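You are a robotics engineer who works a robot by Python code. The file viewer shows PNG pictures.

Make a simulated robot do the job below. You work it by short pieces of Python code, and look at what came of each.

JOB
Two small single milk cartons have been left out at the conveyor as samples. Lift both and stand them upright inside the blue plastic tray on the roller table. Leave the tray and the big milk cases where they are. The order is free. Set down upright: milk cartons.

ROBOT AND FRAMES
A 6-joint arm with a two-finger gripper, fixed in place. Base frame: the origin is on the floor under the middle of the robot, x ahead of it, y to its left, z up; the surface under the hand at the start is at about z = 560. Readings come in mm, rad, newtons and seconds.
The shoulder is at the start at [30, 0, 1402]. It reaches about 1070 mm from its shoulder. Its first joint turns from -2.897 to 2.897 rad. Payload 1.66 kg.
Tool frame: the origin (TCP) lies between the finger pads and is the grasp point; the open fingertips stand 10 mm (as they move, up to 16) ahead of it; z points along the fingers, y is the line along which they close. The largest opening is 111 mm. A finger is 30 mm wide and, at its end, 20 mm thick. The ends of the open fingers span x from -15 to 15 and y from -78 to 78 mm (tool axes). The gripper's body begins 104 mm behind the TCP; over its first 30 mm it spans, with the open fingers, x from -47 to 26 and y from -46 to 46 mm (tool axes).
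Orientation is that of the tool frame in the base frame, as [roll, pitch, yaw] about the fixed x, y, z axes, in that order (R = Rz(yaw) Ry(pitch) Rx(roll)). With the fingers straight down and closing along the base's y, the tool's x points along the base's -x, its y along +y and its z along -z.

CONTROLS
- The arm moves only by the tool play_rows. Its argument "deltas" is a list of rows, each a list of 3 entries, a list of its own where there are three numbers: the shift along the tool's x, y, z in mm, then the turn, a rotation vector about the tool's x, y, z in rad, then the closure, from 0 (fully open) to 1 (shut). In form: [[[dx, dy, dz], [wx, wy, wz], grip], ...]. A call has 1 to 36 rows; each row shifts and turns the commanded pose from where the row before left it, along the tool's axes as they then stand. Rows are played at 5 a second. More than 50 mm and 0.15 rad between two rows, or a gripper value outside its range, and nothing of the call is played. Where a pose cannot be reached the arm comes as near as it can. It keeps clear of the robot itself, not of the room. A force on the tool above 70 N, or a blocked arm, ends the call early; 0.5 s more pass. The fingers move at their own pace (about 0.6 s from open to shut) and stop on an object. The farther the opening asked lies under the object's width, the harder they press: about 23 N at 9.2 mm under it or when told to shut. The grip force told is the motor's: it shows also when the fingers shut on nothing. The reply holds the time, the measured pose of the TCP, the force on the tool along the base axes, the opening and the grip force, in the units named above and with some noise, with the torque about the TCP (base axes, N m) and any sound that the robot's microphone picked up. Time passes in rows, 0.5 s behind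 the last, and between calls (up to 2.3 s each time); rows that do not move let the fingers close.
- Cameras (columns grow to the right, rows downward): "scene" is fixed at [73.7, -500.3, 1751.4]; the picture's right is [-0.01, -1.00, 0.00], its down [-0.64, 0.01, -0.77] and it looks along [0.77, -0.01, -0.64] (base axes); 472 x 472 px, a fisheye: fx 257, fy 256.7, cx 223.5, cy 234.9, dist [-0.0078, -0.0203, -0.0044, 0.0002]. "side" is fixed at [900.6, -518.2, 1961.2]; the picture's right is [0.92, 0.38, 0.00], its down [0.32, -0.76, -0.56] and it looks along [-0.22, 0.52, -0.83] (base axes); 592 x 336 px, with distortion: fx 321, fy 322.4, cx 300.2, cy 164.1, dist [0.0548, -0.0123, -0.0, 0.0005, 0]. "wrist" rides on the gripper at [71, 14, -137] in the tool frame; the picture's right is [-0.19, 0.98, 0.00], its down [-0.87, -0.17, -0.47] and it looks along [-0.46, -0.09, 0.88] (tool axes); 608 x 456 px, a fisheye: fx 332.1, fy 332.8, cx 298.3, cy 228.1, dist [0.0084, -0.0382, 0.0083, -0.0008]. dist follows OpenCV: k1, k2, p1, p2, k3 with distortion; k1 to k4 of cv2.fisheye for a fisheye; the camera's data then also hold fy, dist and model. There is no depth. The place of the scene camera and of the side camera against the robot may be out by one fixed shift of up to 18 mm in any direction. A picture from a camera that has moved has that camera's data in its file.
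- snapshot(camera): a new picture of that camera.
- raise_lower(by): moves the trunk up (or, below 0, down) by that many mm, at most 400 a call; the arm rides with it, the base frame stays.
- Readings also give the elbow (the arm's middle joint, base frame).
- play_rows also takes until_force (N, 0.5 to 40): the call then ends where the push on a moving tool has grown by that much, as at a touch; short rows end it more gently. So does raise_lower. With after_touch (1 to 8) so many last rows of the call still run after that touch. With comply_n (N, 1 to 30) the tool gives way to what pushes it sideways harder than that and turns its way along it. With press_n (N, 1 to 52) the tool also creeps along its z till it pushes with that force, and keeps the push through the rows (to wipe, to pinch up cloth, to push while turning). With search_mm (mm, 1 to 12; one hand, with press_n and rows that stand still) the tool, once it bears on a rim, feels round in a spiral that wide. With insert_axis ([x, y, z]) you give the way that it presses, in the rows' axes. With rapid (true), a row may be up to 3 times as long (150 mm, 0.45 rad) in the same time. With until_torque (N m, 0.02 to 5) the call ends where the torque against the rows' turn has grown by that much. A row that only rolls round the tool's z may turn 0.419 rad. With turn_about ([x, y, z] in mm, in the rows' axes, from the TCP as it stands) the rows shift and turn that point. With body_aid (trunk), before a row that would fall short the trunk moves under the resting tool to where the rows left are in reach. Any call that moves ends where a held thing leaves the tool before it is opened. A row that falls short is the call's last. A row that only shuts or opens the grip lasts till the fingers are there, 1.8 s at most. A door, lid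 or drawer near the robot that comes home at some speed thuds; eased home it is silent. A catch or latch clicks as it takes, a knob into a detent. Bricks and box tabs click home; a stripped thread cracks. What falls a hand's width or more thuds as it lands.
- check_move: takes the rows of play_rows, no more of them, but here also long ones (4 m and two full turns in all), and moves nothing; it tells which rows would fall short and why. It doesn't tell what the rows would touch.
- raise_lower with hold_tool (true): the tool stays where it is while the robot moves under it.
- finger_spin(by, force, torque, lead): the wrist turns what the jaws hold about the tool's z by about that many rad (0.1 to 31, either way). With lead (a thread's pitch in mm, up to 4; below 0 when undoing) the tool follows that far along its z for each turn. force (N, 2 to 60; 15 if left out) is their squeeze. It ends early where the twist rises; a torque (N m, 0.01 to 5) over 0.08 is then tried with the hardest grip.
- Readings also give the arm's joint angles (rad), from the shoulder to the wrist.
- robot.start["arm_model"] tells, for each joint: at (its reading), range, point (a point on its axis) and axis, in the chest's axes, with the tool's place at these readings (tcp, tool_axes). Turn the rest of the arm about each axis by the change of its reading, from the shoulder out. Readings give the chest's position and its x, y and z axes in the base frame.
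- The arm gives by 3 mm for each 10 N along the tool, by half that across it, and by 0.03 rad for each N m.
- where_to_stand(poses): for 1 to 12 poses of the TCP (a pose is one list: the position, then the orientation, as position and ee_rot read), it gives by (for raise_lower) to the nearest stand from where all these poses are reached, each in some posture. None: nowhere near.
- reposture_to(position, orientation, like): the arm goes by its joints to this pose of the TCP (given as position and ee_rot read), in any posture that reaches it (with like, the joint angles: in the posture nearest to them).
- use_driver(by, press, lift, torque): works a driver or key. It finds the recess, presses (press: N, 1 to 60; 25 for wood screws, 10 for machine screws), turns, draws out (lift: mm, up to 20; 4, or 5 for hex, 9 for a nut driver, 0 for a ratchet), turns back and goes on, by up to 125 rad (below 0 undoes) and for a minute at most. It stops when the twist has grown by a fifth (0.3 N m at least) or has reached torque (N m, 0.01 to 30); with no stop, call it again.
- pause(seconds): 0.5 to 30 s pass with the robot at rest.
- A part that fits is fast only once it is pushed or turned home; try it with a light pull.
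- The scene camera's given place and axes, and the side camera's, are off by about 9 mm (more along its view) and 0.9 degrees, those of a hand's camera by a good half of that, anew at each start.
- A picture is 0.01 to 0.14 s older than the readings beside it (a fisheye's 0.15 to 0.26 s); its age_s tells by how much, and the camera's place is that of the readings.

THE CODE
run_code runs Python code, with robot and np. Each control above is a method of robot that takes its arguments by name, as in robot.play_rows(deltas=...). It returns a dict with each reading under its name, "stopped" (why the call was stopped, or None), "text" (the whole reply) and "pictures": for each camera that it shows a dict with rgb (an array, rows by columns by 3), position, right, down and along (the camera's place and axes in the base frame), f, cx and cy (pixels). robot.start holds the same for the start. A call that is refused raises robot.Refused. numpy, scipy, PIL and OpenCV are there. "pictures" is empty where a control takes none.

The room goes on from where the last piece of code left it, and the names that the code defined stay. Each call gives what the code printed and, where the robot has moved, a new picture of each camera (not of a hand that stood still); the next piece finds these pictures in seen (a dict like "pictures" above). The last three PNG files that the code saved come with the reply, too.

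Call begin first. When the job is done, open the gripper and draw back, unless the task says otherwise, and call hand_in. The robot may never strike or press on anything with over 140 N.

Request:
begin()

```text
The code runs in /workdir/runs/start0.
clock: 0.0
position: [408.3, -212.5, 1394.9]
ee_rot: [-3.14, -0.001, -3.141]
force: [-0.1, 1.5, -0.1]
torque: [0.01, -0.01, 0.01]
gripper_width: 110.7
grip_force: 0.1
joint angles: [0.511, 0.04, 0.0, 1.963, 0.0, 1.571, -0.511]
elbow: [40.5, -7.9, 1777.9]
trunk travel left (down, up): [-400.0, 190.0]
chest position: [0.5, 0.3, 1402.7]
chest axes: [[1.0, -0.0002, 0.0], [0.0002, 1.0, 0.0], [0.0, 0.0, 1.0]]
at 0 s; pictures: scene, wrist, side
```

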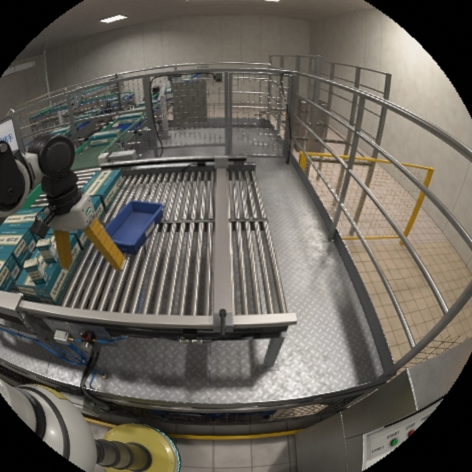

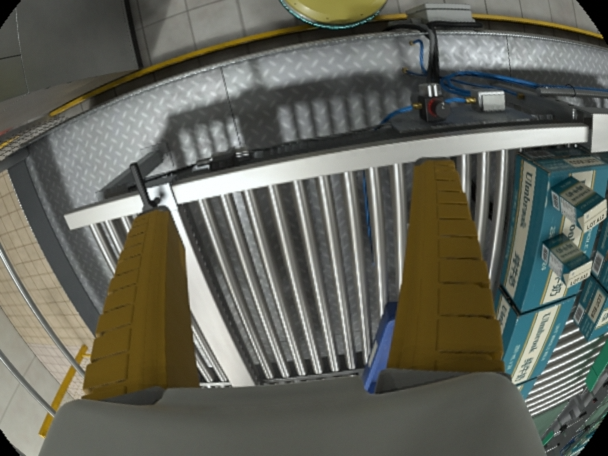

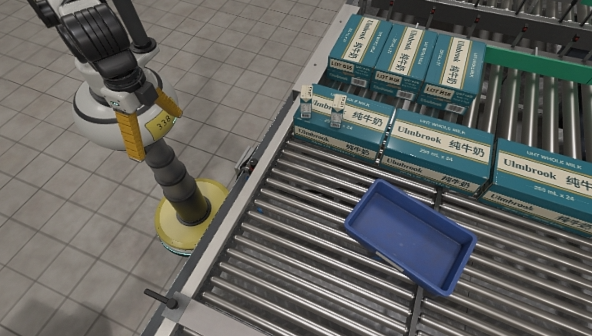

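```python
from PIL import Image
import cv2
s=robot.start
for k,v in s.items():
    if k!='pictures': print(k,v)
for c,p in s['pictures'].items():
    print(c,{k:v for k,v in p.items() if k!='rgb'})
def crop(rgb,box,sc,name):
    x0,y0,x1,y1=box
    Image.fromarray(rgb[y0:y1,x0:x1]).resize(((x1-x0)*sc,(y1-y0)*sc),Image.BICUBIC).save(name)
P=s['pictures']
crop(P['side']['rgb'],(270,50,510,310),4,'a.png')
crop(P['scene']['rgb'],(0,150,190,330),5,'b.png')
crop(P['wrist']['rgb'],(468,130,608,370),4,'c.png')
```

```text
stopped None
text clock: 0.0
position: [408.3, -212.5, 1394.9]
ee_rot: [-3.14, -0.001, -3.141]
force: [-0.1, 1.5, -0.1]
torque: [0.01, -0.01, 0.01]
gripper_width: 110.7
grip_force: 0.1
joint angles: [0.511, 0.04, 0.0, 1.963, 0.0, 1.571, -0.511]
elbow: [40.5, -7.9, 1777.9]
trunk travel left (down, up): [-400.0, 190.0]
chest position: [0.5, 0.3, 1402.7]
chest axes: [[1.0, -0.0002, 0.0], [0.0002, 1.0, 0.0], [0.0, 0.0, 1.0]]
clock 0.0
position [408.3, -212.5, 1394.9]
ee_rot [-3.14, -0.001, -3.141]
force [-0.1, 1.5, -0.1]
torque [0.01, -0.01, 0.01]
gripper_width 110.7
grip_force 0.1
joint angles [0.511, 0.04, 0.0, 1.963, 0.0, 1.571, -0.511]
elbow [40.5, -7.9, 1777.9]
trunk travel left (down, up) [-400.0, 190.0]
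chest position [0.5, 0.3, 1402.7]
chest axes [[1.0, -0.0002, 0.0], [0.0002, 1.0, 0.0], [0.0, 0.0, 1.0]]
arm_model {'at': [0.51173, 0.03979, 0.0, 1.96315, 0.0, 1.5708, -0.51156], 'range': [[-2.86234, 2.86234], [-0.90757, 1.46608], [0.0, 0.0], [0.48869, 2.9147], [-2.86234, 2.86234], [-2.00713, 2.00713], [-3.00197, 3.00197]], 'point': [[30.0, 0.0, -167.5], [30.0, 0.0, 0.0], [33.9, -2.2, 112.2], [43.0, -7.3, 374.1], [321.4, -163.7, 242.0], [408.6, -212.6, 242.0], [408.6, -212.6, 177.0]], 'axis': [[0.0, 0.0, -1.0], [0.0, 0.0, 0.0], [0.0, 0.0, 0.0], [0.0, 0.0, 0.0], [0.8719, -0.4896, 0.0], [0.4896, 0.8719, 0.0], [0.0, -0.0001, -1.0]], 'slides': [False, False, False, False, False, False, False], 'tcp': [408.6, -212.6, -7.9], 'tool_axes': [[-1.0, 0.0002, 0.0], [0.0002, 1.0, -0.0001], [0.0, -0.0001, -1.0]]}
scene {'position': array([  73.7, -500.3, 1751.4]), 'right': array([-0.0133, -0.9999,  0.    ]), 'down': array([-0.6391,  0.0085, -0.7691]), 'along': array([ 0.769 , -0.0103, -0.6392]), 'f': 257.0, 'cx': 223.5, 'cy': 234.9, 'fy': 256.7, 'dist': array([-0.0078, -0.0203, -0.0044,  0.0002]), 'model': 'fisheye', 'age_s': 0.169}
wrist {'position': array([ 337.4, -199.7, 1530.4]), 'right': array([ 1.899e-01,  9.818e-01, -1.000e-04]), 'down': array([ 0.8649, -0.1673,  0.4731]), 'along': array([ 0.4645, -0.0898, -0.881 ]), 'f': 332.1, 'cx': 298.3, 'cy': 228.1, 'fy': 332.8, 'dist': array([ 0.0084, -0.0382,  0.0083, -0.0008]), 'model': 'fisheye', 'age_s': 0.215}
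side {'position': array([ 900.6, -518.2, 1961.2]), 'right': array([0.9232, 0.3842, 0.    ]), 'down': array([ 0.3183, -0.7649, -0.56  ]), 'along': array([-0.2152,  0.517 , -0.8285]), 'f': 321.0, 'cx': 300.2, 'cy': 164.1, 'fy': 322.4, 'dist': array([ 0.0548, -0.0123, -0.    ,  0.0005,  0.    ]), 'model': 'radial', 'age_s': 0.12}
at 0 s; pictures: a.png, b.png, c.png
```

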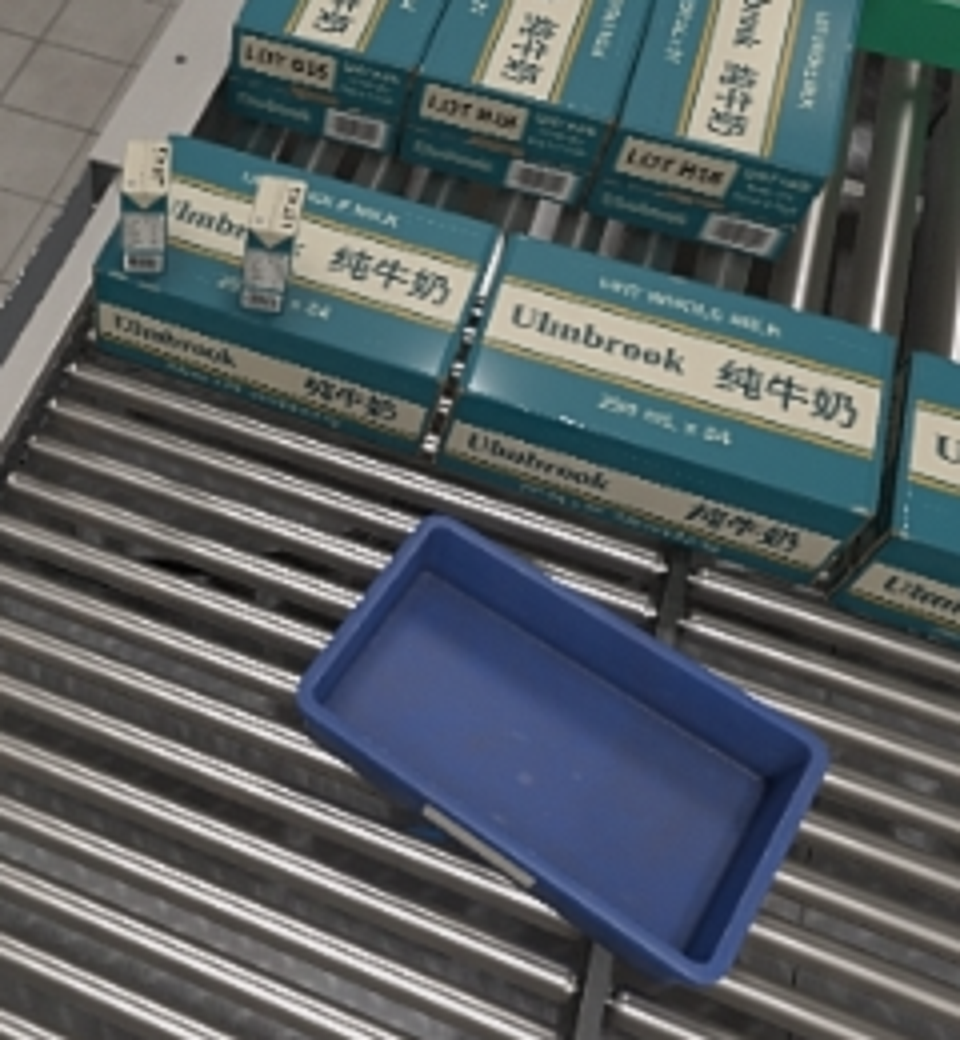

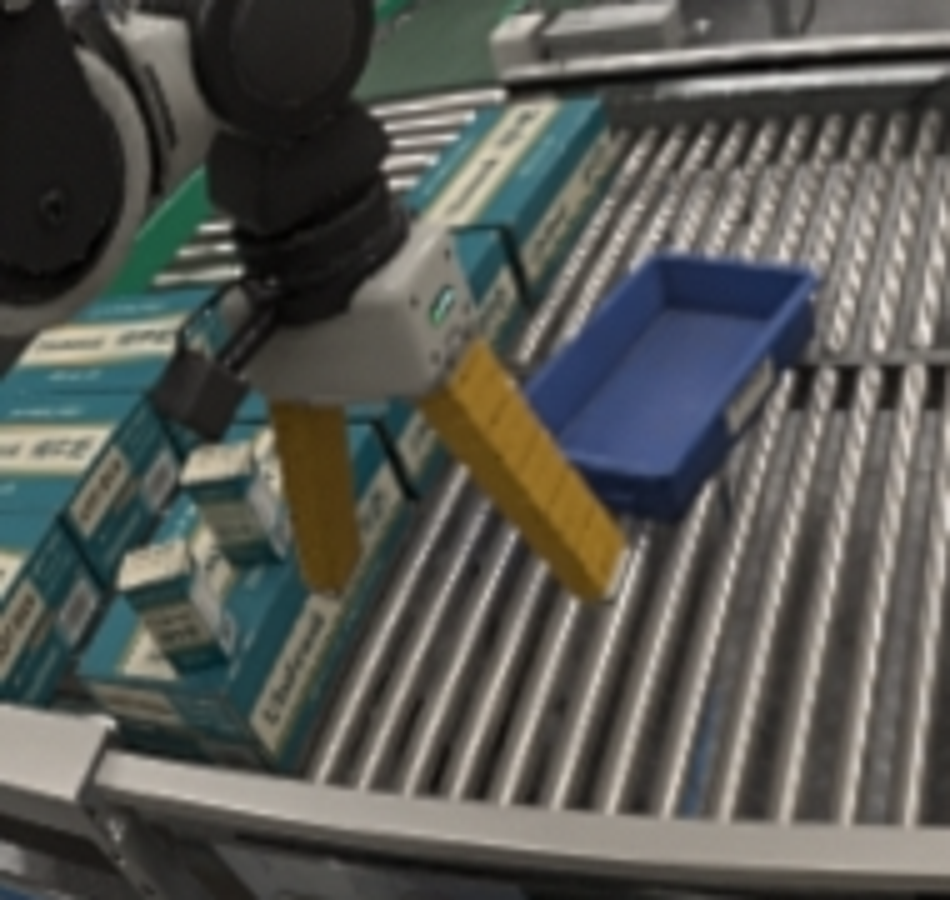

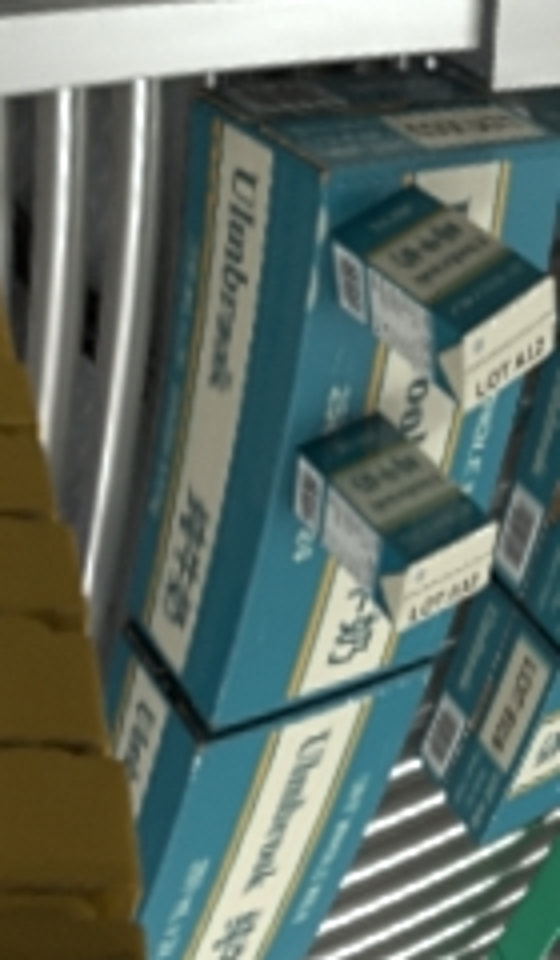

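```python
from scipy.spatial.transform import Rotation as Rot
def ray(p,u,v):
    K=np.array([[p['f'],0,p['cx']],[0,p['fy'],p['cy']],[0,0,1.]])
    pt=np.array([[[u,v]]],float)
    if p['model']=='fisheye': n=cv2.fisheye.undistortPoints(pt,K,np.array(p['dist'],float))[0,0]
    else: n=cv2.undistortPoints(pt,K,np.array(p['dist'],float))[0,0]
    d=n[0]*p['right']+n[1]*p['down']+p['along']
    return np.array(p['position'],float),d/np.linalg.norm(d)
def proj(p,X):
    X=np.atleast_2d(np.array(X,float))-p['position']
    c=np.stack([X@p['right'],X@p['down'],X@p['along']],1)
    K=np.array([[p['f'],0,p['cx']],[0,p['fy'],p['cy']],[0,0,1.]])
    if p['model']=='fisheye': o=cv2.fisheye.projectPoints(c[None],np.zeros(3),np.zeros(3),K,np.array(p['dist'],float))[0][0]
    else: o=cv2.projectPoints(c,np.zeros(3),np.zeros(3),K,np.array(p['dist'],float))[0][:,0]
    return o
def onz(p,u,v,z):
    o,d=ray(p,u,v); return o+d*(z-o[2])/d[2]
def tri(*obs):
    A=np.zeros((3,3));b=np.zeros(3);rs=[ray(*o) for o in obs]
    for o,d in rs:
        M=np.eye(3)-np.outer(d,d);A+=M;b+=M@o
    X=np.linalg.solve(A,b)
    return X.round(1),[round(float(np.linalg.norm(np.cross(X-o,d))),1) for o,d in rs]
np.set_printoptions(suppress=True,precision=3)
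S=lambda x,y:(P['side'],270+x/4-.5,50+y/4-.5)
C=lambda x,y:(P['scene'],x/5-.5,150+y/5-.5)
W=lambda x,y:(P['wrist'],468+x/4-.5,130+y/4-.5)
print('c1 top',tri(S(147,168),C(155,565),W(503,345)))
print('c2 top',tri(S(277,205),C(218,466),W(445,577)))
print('case corner',tri(S(94,270),C(228,690),W(325,172)))
print('case corner2',tri(S(440,385),C(378,420),W(205,738)))
print('tray',tri(S(298,700),C(675,478)),tri(S(715,982),C(818,270)),tri(S(828,755),C(655,254)))
```

```text
c1 top (array([ 602.7,  245.1, 1179.2]), [7.9, 15.2, 10.9])
c2 top (array([ 721. ,  245.8, 1179. ]), [8.4, 15.6, 9.6])
case corner (array([ 565.8,  207.6, 1074.9]), [7.9, 17.7, 14.8])
case corner2 (array([ 895.4,  197.3, 1079.8]), [7.1, 15.0, 10.1])
tray (array([ 871.7, -112.2, 1039.8]), [13.7, 13.7]) (array([1186.9, -191.8, 1045.3]), [9.2, 9.2]) (array([1242.7,    6.5, 1038.3]), [7.1, 7.1])
at 0 s; pictures: none, as the robot has not moved
```

```python
last=robot.start
def curpose():
    return np.array(last['position'],float),Rot.from_euler('xyz',last['ee_rot'])
def RT(yaw,tilt):
    # tilt: degrees forward from straight down; yaw degrees
    return Rot.from_euler('z',yaw,degrees=True)*Rot.from_euler('y',-tilt,degrees=True)*Rot.from_matrix(np.diag([-1.,1,-1]))
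def mkrows(p0,R0,p1,R1,g,step=30,astep=0.1):
    p1=np.array(p1,float)
    rv=(R0.inv()*R1).as_rotvec()
    n=int(max(1,np.ceil(np.linalg.norm(p1-p0)/step),np.ceil(np.linalg.norm(rv)/astep)))
    rows=[];R=R0
    for i in range(n):
        rows.append([[float(a) for a in R.inv().apply((p1-p0)/n)],[float(a) for a in rv/n],g])
        R=R*Rot.from_rotvec(rv/n)
    return rows
def show(r):
    print({k:r[k] for k in ['clock','position','ee_rot','force','torque','gripper_width','grip_force','joint angles','elbow','chest position','stopped'] if k in r})
    t=[l for l in r['text'].split('\n') if not any(l.startswith(k) for k in ['clock','position','ee_rot','force:','torque','gripper_width','grip_force','joint angles','elbow','chest','trunk'])]
    if t: print('  >>',t)
def goto(p,R,g,step=30,astep=0.1,**kw):
    global last
    p0,R0=curpose()
    rows=mkrows(p0,R0,p,R,g,step,astep)
    assert len(rows)<=36,len(rows)
    last=robot.play_rows(deltas=rows,**kw); show(last); return last
def check(p,R,g=0):
    p0,R0=curpose()
    r=robot.check_move(deltas=mkrows(p0,R0,p,R,g,45,0.14)); print(r['text']); return r
print(RT(0,40).as_matrix())
check([520,200,1340],RT(0,0))
goto([520,200,1340],RT(0,0),0,step=40)
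V={}
V['a']=robot.snapshot(camera='wrist')['pictures']['wrist']
```

```text
[[-0.766  0.     0.643]
 [ 0.     1.     0.   ]
 [-0.643  0.    -0.766]]
every row is in reach
{'clock': 2.7, 'position': [521.5, 200.8, 1339.6], 'ee_rot': [-3.138, -0.001, -3.141], 'force': [-0.2, 0.8, 0.1], 'torque': [0.0, -0.01, 0.05], 'gripper_width': 110.7, 'grip_force': 0.0, 'joint angles': [-0.389, 0.349, 0.0, 2.068, -0.005, 1.574, 0.391], 'elbow': [146.1, 50.3, 1756.3], 'chest position': [0.5, 0.2, 1402.7], 'stopped': None}
  >> ["joints allow a turn about the tool's z of: [2.618, -3.316]"]
at 3 s; pictures: scene, wrist, side
```

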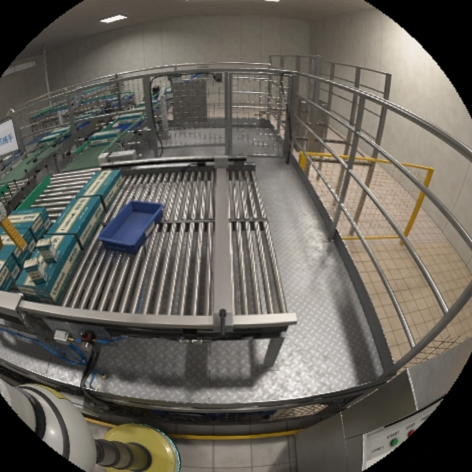

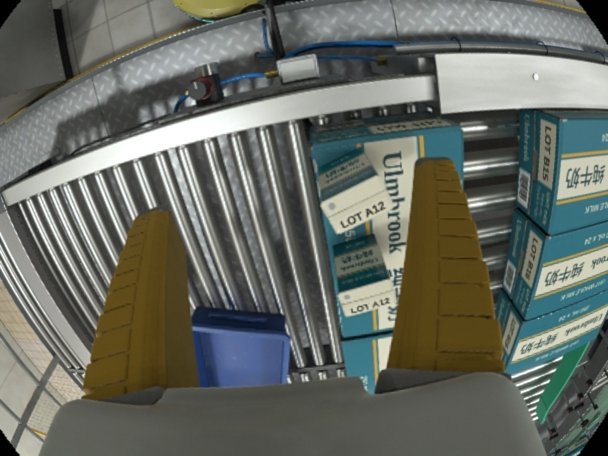

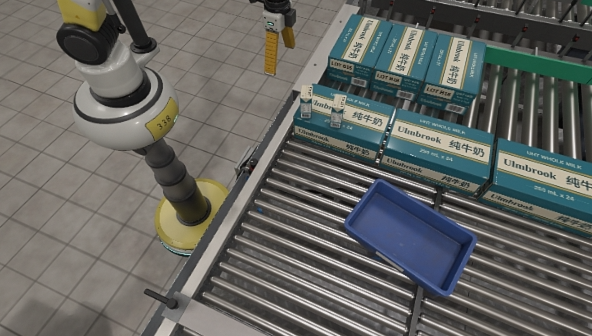

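```python
goto([690,240,1320],RT(0,0),0,step=40)
V['b']=robot.snapshot(camera='wrist')['pictures']['wrist']
goto([720,0,1320],RT(0,10),0,step=40)
V['c']=robot.snapshot(camera='wrist')['pictures']['wrist']
crop(V['a']['rgb'],(290,110,470,350),5,'a.png')
crop(V['b']['rgb'],(220,0,460,260),4,'b.png')
crop(V['c']['rgb'],(0,0,608,456),2,'c.png')
```

```text
{'clock': 4.2, 'position': [688.7, 239.1, 1319.9], 'ee_rot': [3.136, -0.004, 3.141], 'force': [-1.4, 0.5, -0.3], 'torque': [-0.03, -0.05, -0.04], 'gripper_width': 110.7, 'grip_force': 0.1, 'joint angles': [-0.344, 0.801, 0.0, 1.843, 0.007, 1.574, 0.344], 'elbow': [282.8, 89.6, 1662.6], 'chest position': [0.3, 0.2, 1402.7], 'stopped': None}
  >> ["joints allow a turn about the tool's z of: [2.618, -3.316]"]
{'clock': 6.1, 'position': [719.6, -1.1, 1322.2], 'ee_rot': [3.138, 0.179, -3.141], 'force': [-0.6, -0.4, -0.1], 'torque': [0.01, -0.02, 0.02], 'gripper_width': 110.7, 'grip_force': 0.0, 'joint angles': [0.005, 0.646, 0.0, 1.967, 0.005, 1.391, -0.005], 'elbow': [252.9, -0.4, 1703.7], 'chest position': [0.5, 0.7, 1402.7], 'stopped': None}
  >> ["joints allow a turn about the tool's z of: [2.967, -2.967]"]
at 6 s; pictures: scene, wrist, side, a.png, b.png, c.png
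```

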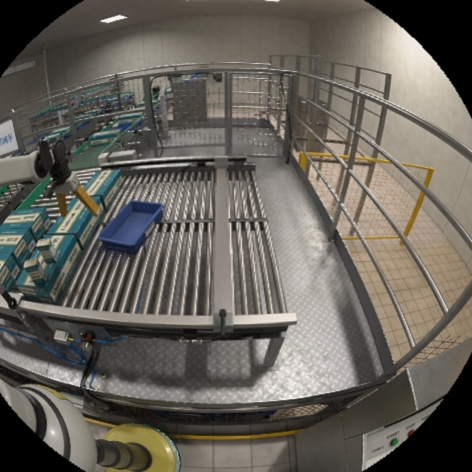

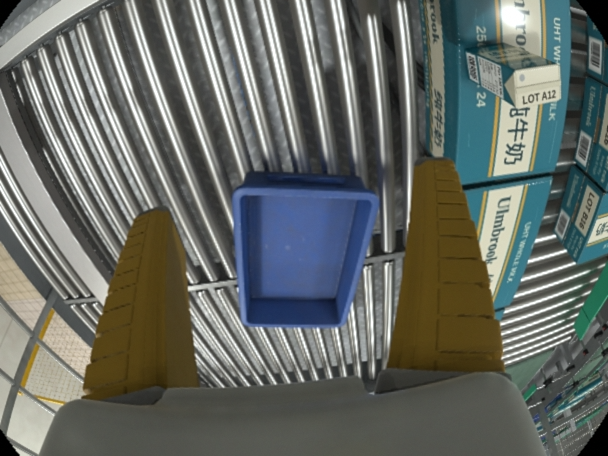

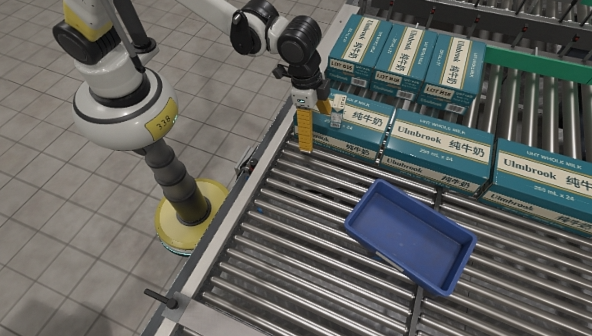

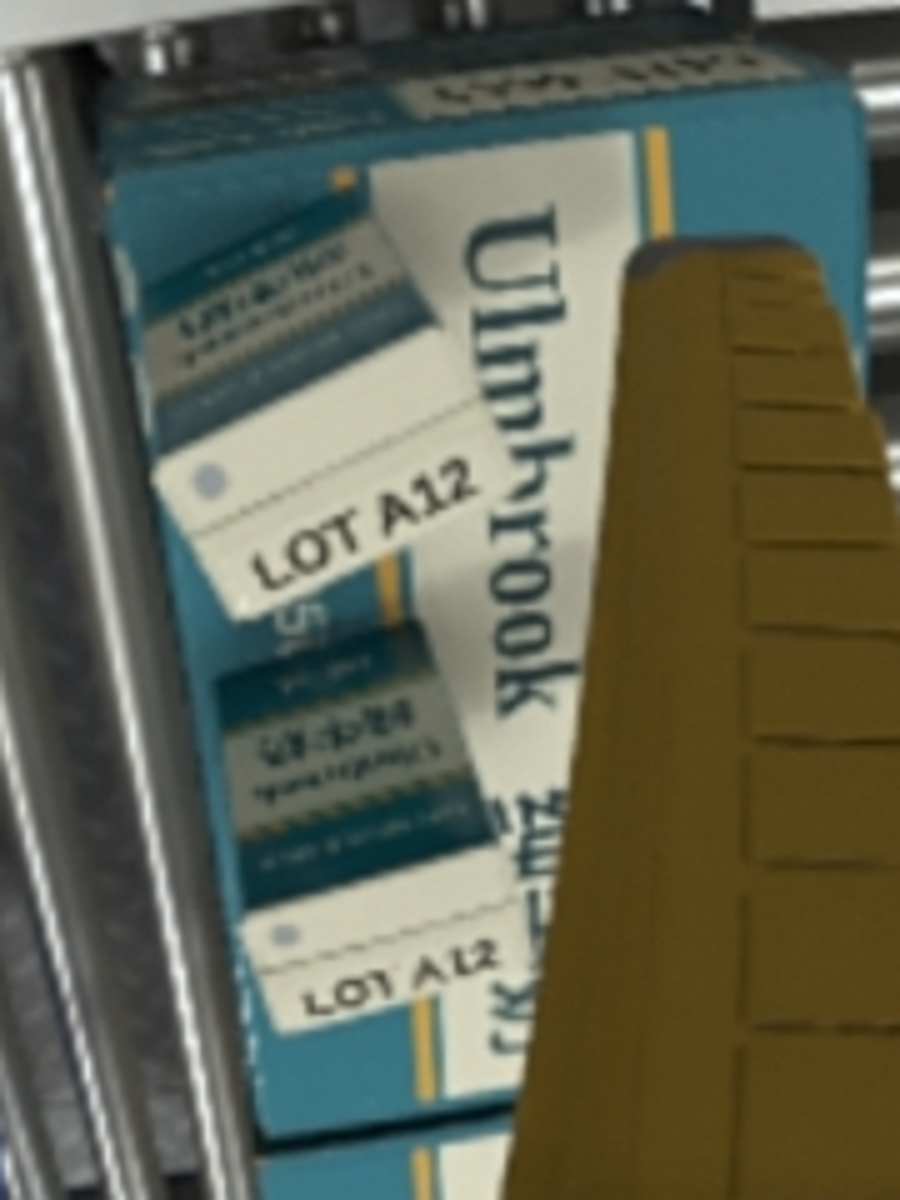

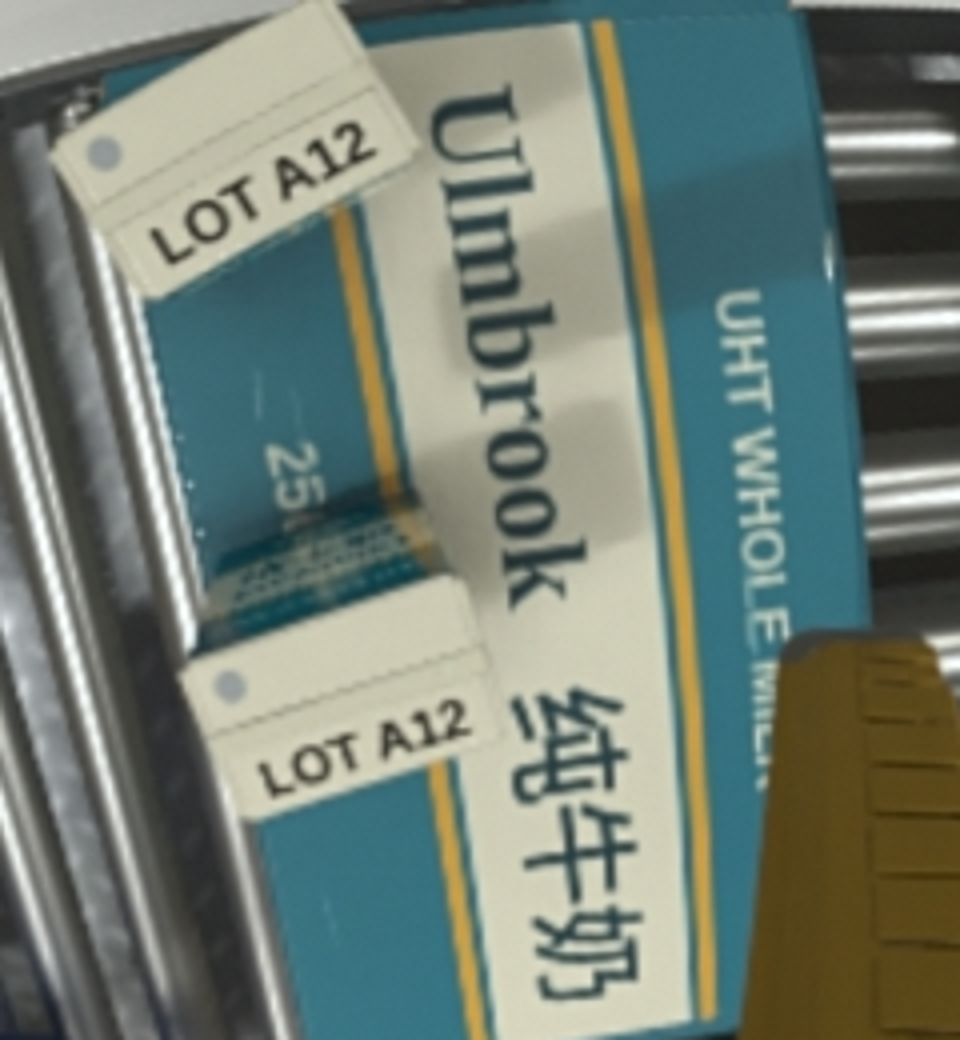

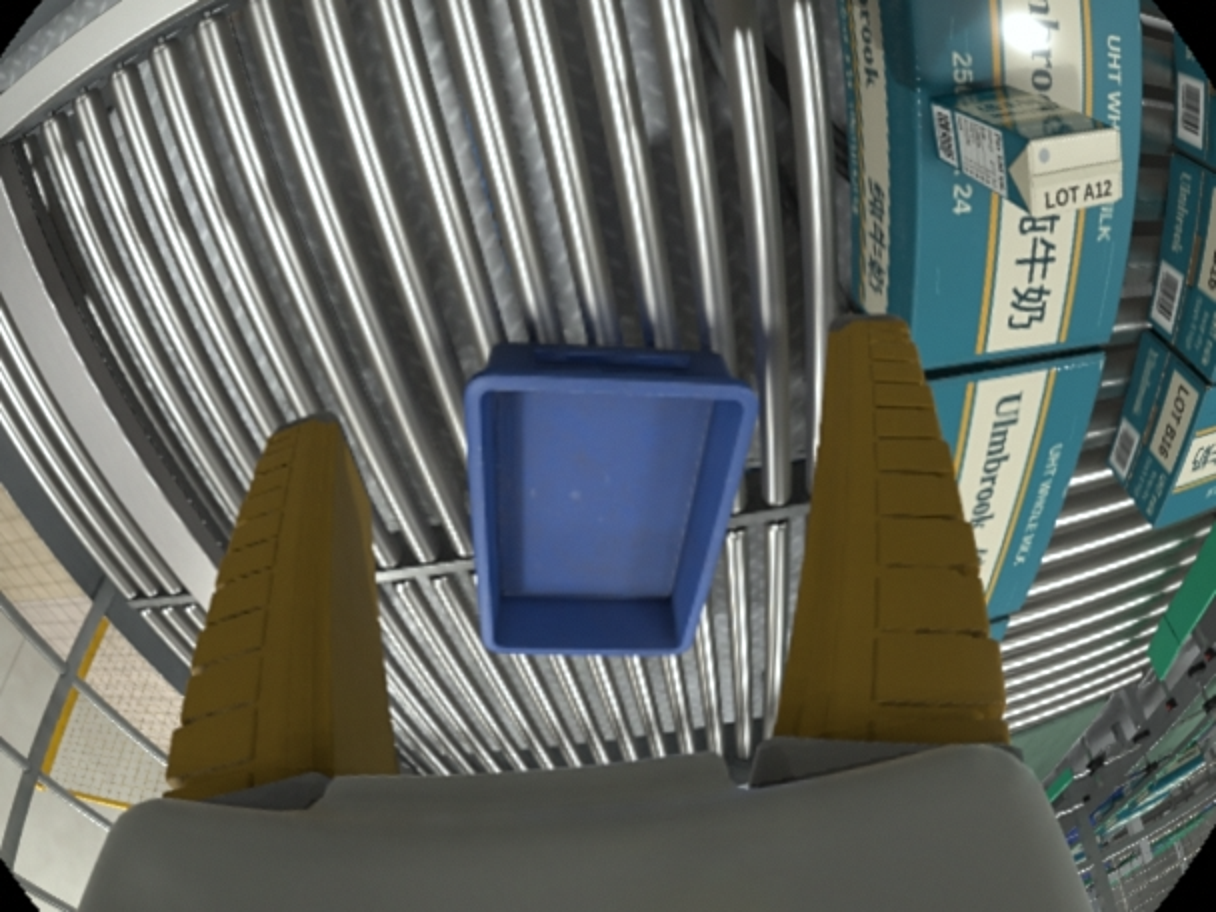

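```python
A=lambda x,y:(V['a'],290+x/5-.5,110+y/5-.5)
B=lambda x,y:(V['b'],220+x/4-.5,y/4-.5)
Cc=lambda x,y:(V['c'],x/2-.5,y/2-.5)
print('c1 dot',tri(A(210,481),B(104,153),W(478,345)))
print('c2 dot',tri(A(285,935),B(230,686),Cc(1044,156),W(421,576)))
print('c1 corners',tri(A(153,470),B(52,150)),tri(A(238,622),B(148,302)),tri(A(525,488),B(420,150)))
print('c2 corners',tri(A(243,920),B(180,668),Cc(1028,138)),tri(A(277,1036),B(247,822),Cc(1033,214)),tri(B(460,572),Cc(1117,128)),tri(B(508,737),Cc(1123,200)))
print('case top',tri(A(655,127),B(602,20)),tri(A(425,1100),Cc(978,355)))
print('c2 bottom',tri(A(217,676),Cc(932,103)))
for z in [1178]:
    print([onz(*A(*q),z).round(1) for q in [(153,470),(238,622),(525,488),(437,325)]])
    print([onz(*B(*q),z).round(1) for q in [(180,668),(247,822),(508,737),(460,572)]])
Af=lambda x,y:(V['a'],x,y)
print('tray', tri(Cc(470,378),Af(188,326),S(298,700)),tri(Cc(754,390),Af(290,337),S(436,514)),tri(Cc(487,651),S(715,982)),tri(Cc(688,652),S(828,755)))
print('tray floor',tri(Cc(672,597),S(765,780)),tri(Cc(499,597),S(683,955)),tri(Cc(575,495),S(525,778)))
```

```text
c1 dot (array([ 584.8,  219.6, 1187.1]), [1.2, 2.6, 1.5])
c2 dot (array([ 700. ,  220.3, 1185.5]), [1.6, 2.1, 2.9, 2.5])
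c1 corners (array([ 582.3,  208.7, 1182.7]), [1.6, 1.6]) (array([ 618.3,  220.6, 1183.2]), [1.3, 1.3]) (array([ 597.9,  280.2, 1185.7]), [2.1, 2.1])
c2 corners (array([ 694.3,  210.4, 1182.7]), [2.7, 2.6, 3.4]) (array([ 732.7,  215.8, 1182.5]), [1.3, 2.0, 3.0]) (array([ 685.1,  271.3, 1182.1]), [1.8, 1.8]) (array([ 722.6,  275.9, 1186.5]), [1.3, 1.3])
case top (array([ 557.9,  347.5, 1078. ]), [2.0, 2.0]) (array([ 885.1,  264.9, 1070.1]), [0.8, 0.8])
c2 bottom (array([ 696.7,  215.5, 1072.8]), [0.5, 0.5])
[array([ 583.9,  210.2, 1178. ]), array([ 620.9,  221.9, 1178. ]), array([ 601.4,  284.1, 1178. ]), array([ 563.8,  269.1, 1178. ])]
[array([ 697.8,  208.1, 1178. ]), array([ 736.8,  214.8, 1178. ]), array([ 727.4,  276.7, 1178. ]), array([ 688. ,  271.7, 1178. ])]
tray (array([ 865. ,  -98.7, 1024.7]), [14.4, 7.0, 9.4]) (array([ 921.1,  105. , 1025.4]), [9.7, 1.2, 9.9]) (array([1182. , -188.5, 1039.6]), [10.1, 10.1]) (array([1244.8,   16.2, 1027.9]), [4.1, 4.1])
tray floor (array([1223.7,    9.6,  965.3]), [6.5, 6.5]) (array([1168.5, -166.9,  986.8]), [19.3, 19.3]) (array([1048.7,  -64.2,  965.9]), [9.0, 9.0])
at 6 s; pictures: none, as the robot has not moved
```

```python
ax=np.array([np.cos(np.radians(-15.5)),np.sin(np.radians(-15.5)),0]); n0=np.array([889,2,0.])
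def pose(p,R): return [float(a) for a in p]+[float(a) for a in R.as_euler('xyz')]
for tilt in [35,40,45,50]:
    for s_ in [70,100,130,150,170]:
        p=n0+ax*s_+[0,0,1040]
        try:
            r=robot.where_to_stand(poses=[pose(p,RT(-10,tilt))]); print(tilt,s_,p.round(),r['text'])
        except robot.Refused as e: print(e)
last=robot.play_rows(deltas=[[[0,0,0],[0,0,0],0.42]]*3); show(last)
V['d']=robot.snapshot(camera='wrist')['pictures']['wrist']
sd=robot.snapshot(camera='scene')['pictures']['scene']
crop(sd['rgb'],(20,130,140,250),7,'a.png')
```

```text
35 70 [ 956.  -17. 1040.] by: None
35 100 [ 985.  -25. 1040.] by: None
35 130 [1014.  -33. 1040.] by: None
35 150 [1034.  -38. 1040.] by: None
35 170 [1053.  -43. 1040.] by: None
40 70 [ 956.  -17. 1040.] by: -100.0
40 100 [ 985.  -25. 1040.] by: None
40 130 [1014.  -33. 1040.] by: None
40 150 [1034.  -38. 1040.] by: None
40 170 [1053.  -43. 1040.] by: None
45 70 [ 956.  -17. 1040.] by: -100.0
45 100 [ 985.  -25. 1040.] by: None
45 130 [1014.  -33. 1040.] by: None
45 150 [1034.  -38. 1040.] by: None
45 170 [1053.  -43. 1040.] by: None
50 70 [ 956.  -17. 1040.] by: -200.0
50 100 [ 985.  -25. 1040.] by: -100.0
50 130 [1014.  -33. 1040.] by: None
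50 150 [1034.  -38. 1040.] by: None
50 170 [1053.  -43. 1040.] by: None
{'clock': 8.1, 'position': [718.7, 0.7, 1322.4], 'ee_rot': [-3.14, 0.179, 3.141], 'force': [0.4, 0.4, 0.1], 'torque': [0.03, -0.03, 0.02], 'gripper_width': 65.0, 'grip_force': 0.5, 'joint angles': [0.0, 0.646, 0.0, 1.967, -0.002, 1.391, 0.0], 'elbow': [253.9, 2.1, 1702.6], 'chest position': [0.5, 0.3, 1402.7], 'stopped': None}
  >> ['mean force: [0.19, 0.0, 0.12]', "joints allow a turn about the tool's z of: [2.967, -2.967]"]
at 8 s; pictures: scene, wrist, side, a.png
```

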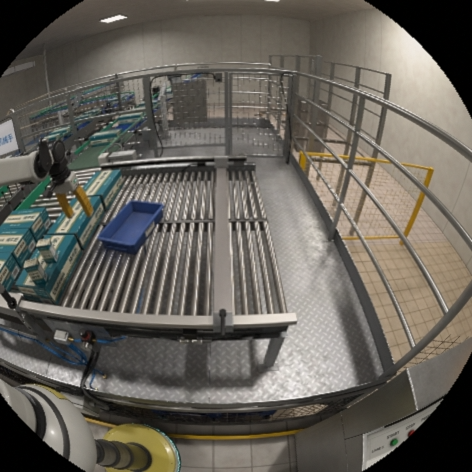

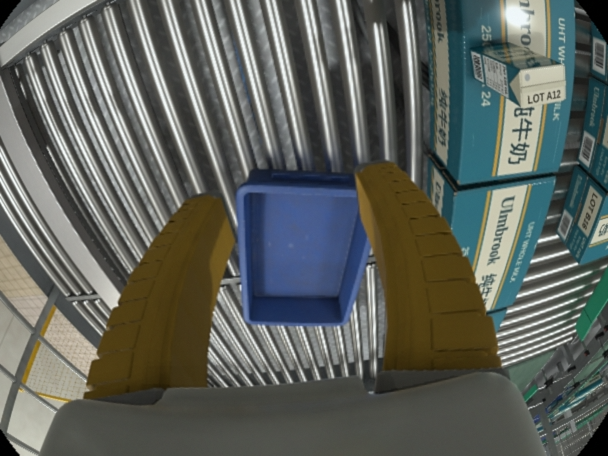

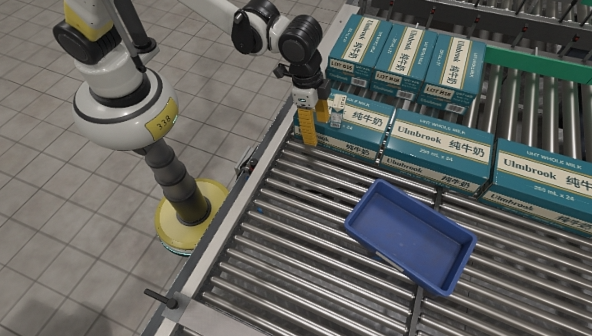

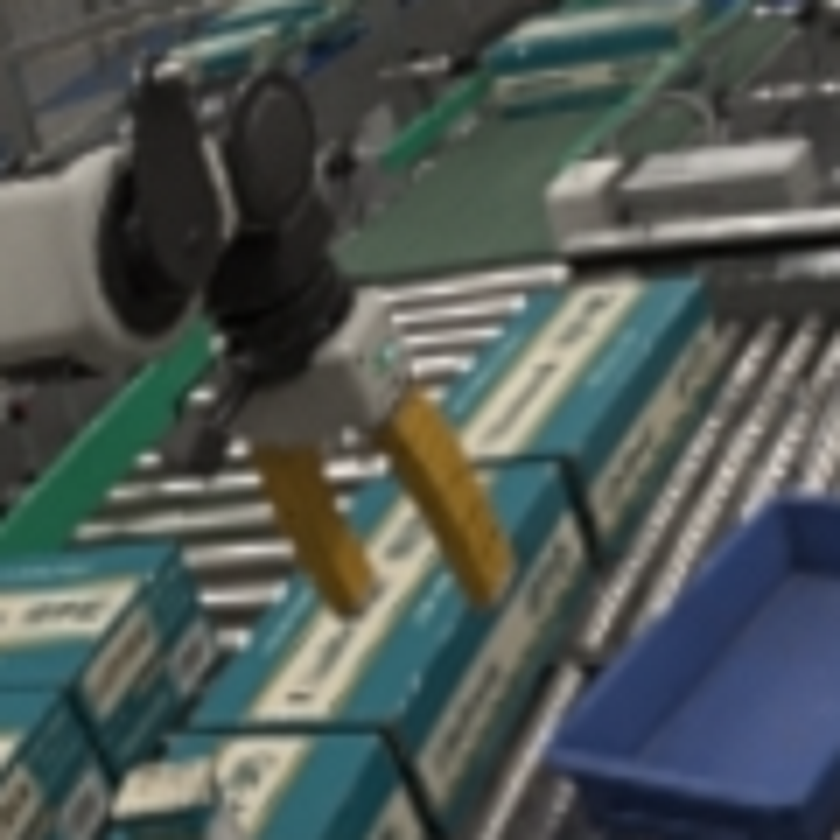

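```python
p0,R0=curpose()
def tool_hit(pic,u,v,x,p0,R0):
    o,d=ray(pic,u,v); o=R0.inv().apply(o-p0); d=R0.inv().apply(d); return (o+d*(x-o[0])/d[0]).round(1)
for q in [(236,240),(225,265),(213,300),(207,350),(207,385),(358,215),(370,250),(380,290),(385,330),(385,368)]:
    print(q,tool_hit(V['d'],*q,-15,p0,R0))
goto([760,0,1400],RT(-5,25),0,step=40)
last=robot.raise_lower(by=-150); show(last)
V['e']=robot.snapshot(camera='wrist')['pictures']['wrist']
check([900,-10,1200],RT(-10,10))
```

```text
(236, 240) [-15.  -41.2  26.8]
(225, 265) [-15.  -43.    1.9]
(213, 300) [-15.  -43.4 -25.8]
(207, 350) [-15.  -39.5 -55.9]
(207, 385) [-15.  -36.  -72.6]
(358, 215) [-15.   29.9  32.3]
(370, 250) [-15.   29.7  -5.3]
(380, 290) [-15.   28.4 -35.1]
(385, 330) [-15.   25.9 -56.9]
(385, 368) [-15.   22.8 -73.2]
{'clock': 9.4, 'position': [759.6, -2.2, 1401.3], 'ee_rot': [3.14, 0.443, 3.053], 'force': [0.5, 0.2, -0.1], 'torque': [-0.02, 0.02, -0.01], 'gripper_width': 110.5, 'grip_force': 0.1, 'joint angles': [-0.012, 0.541, 0.0, 1.854, -0.045, 1.133, 0.11], 'elbow': [224.5, 0.8, 1722.6], 'chest position': [0.2, 0.3, 1402.7], 'stopped': None}
  >> ["joints allow a turn about the tool's z of: [2.793, -2.967]"]
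{'clock': 11.8, 'position': [759.0, -1.6, 1251.4], 'ee_rot': [3.14, 0.439, 3.055], 'force': [-0.1, -0.3, -0.8], 'torque': [-0.01, 0.02, 0.0], 'gripper_width': 110.5, 'grip_force': 0.0, 'joint angles': [-0.012, 0.541, 0.0, 1.855, -0.045, 1.133, 0.11], 'elbow': [223.5, 2.6, 1574.7], 'chest position': [-0.2, -0.5, 1254.0], 'stopped': None}
would fall short: row 4 (row 4: the arm is stretched; short by 27.0 mm and 0.052 rad; no clear posture reaches the last pose from here; it does with the tool turned by [0.297, -0.436, 0.07] rad about the base axes; with body_aid the robot looks for a place from which the rows are in reach)
at 12 s; pictures: scene, wrist, side
```

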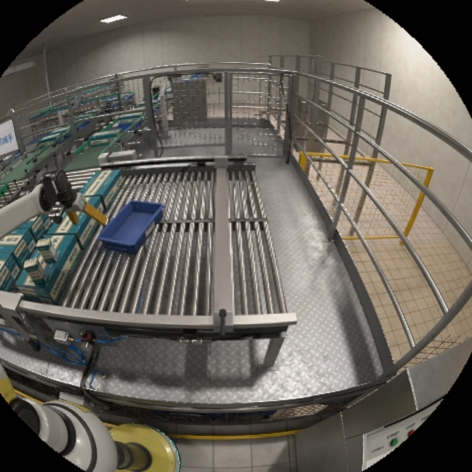

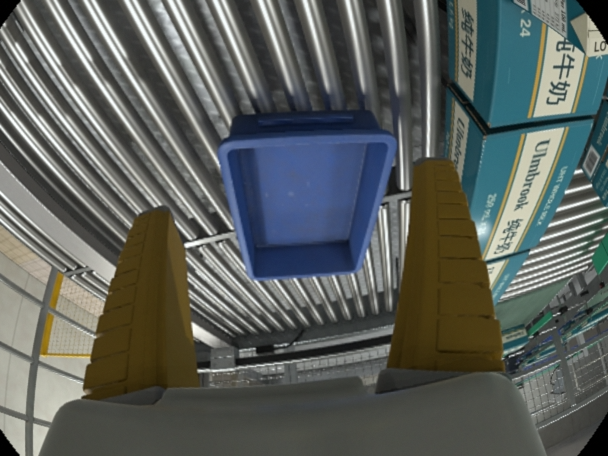

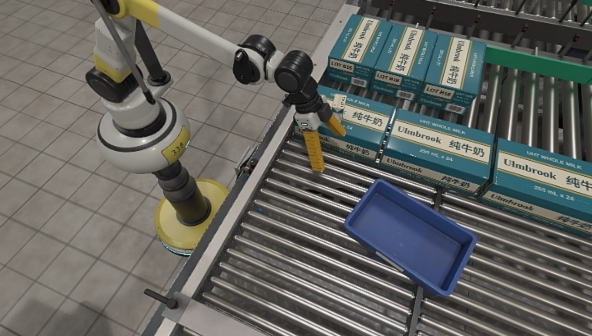

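```python
check([880,0,1150],RT(-10,20))
goto([880,0,1150],RT(-10,20),0,step=30)
robot.pause(seconds=0.5)
V['f']=robot.snapshot(camera='wrist')['pictures']['wrist']
goto([900,-140,1130],RT(5,35),0,step=30)
last=robot.pause(seconds=0.5)
V['g']=robot.snapshot(camera='wrist')['pictures']['wrist']
crop(V['e']['rgb'],(200,90,420,300),5,'a.png')
crop(V['f']['rgb'],(130,40,480,360),3,'b.png')
crop(V['g']['rgb'],(0,0,608,456),2,'c.png')
```

```text
every row is in reach
{'clock': 13.4, 'position': [882.3, -1.1, 1147.1], 'ee_rot': [-3.137, 0.347, 2.968], 'force': [1.1, 0.6, 0.4], 'torque': [-0.04, 0.0, 0.0], 'gripper_width': 110.5, 'grip_force': 0.0, 'joint angles': [-0.019, 1.061, 0.0, 1.726, -0.072, 1.23, 0.204], 'elbow': [360.4, 7.0, 1435.9], 'chest position': [-0.1, -0.3, 1253.8], 'stopped': None}
  >> ["joints allow a turn about the tool's z of: [2.793, -3.142]"]
{'clock': 15.3, 'position': [899.7, -137.8, 1133.2], 'ee_rot': [3.136, 0.611, -3.06], 'force': [-0.3, -0.5, -0.7], 'torque': [0.02, 0.03, -0.06], 'gripper_width': 110.7, 'grip_force': 0.0, 'joint angles': [0.206, 1.007, 0.0, 1.913, 0.202, 0.99, -0.349], 'elbow': [339.8, -65.4, 1454.7], 'chest position': [0.0, -0.0, 1253.8], 'stopped': None}
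  >> ["joints allow a turn about the tool's z of: [3.316, -2.618]"]
at 16 s; pictures: scene, wrist, side, a.png, b.png, c.png
```

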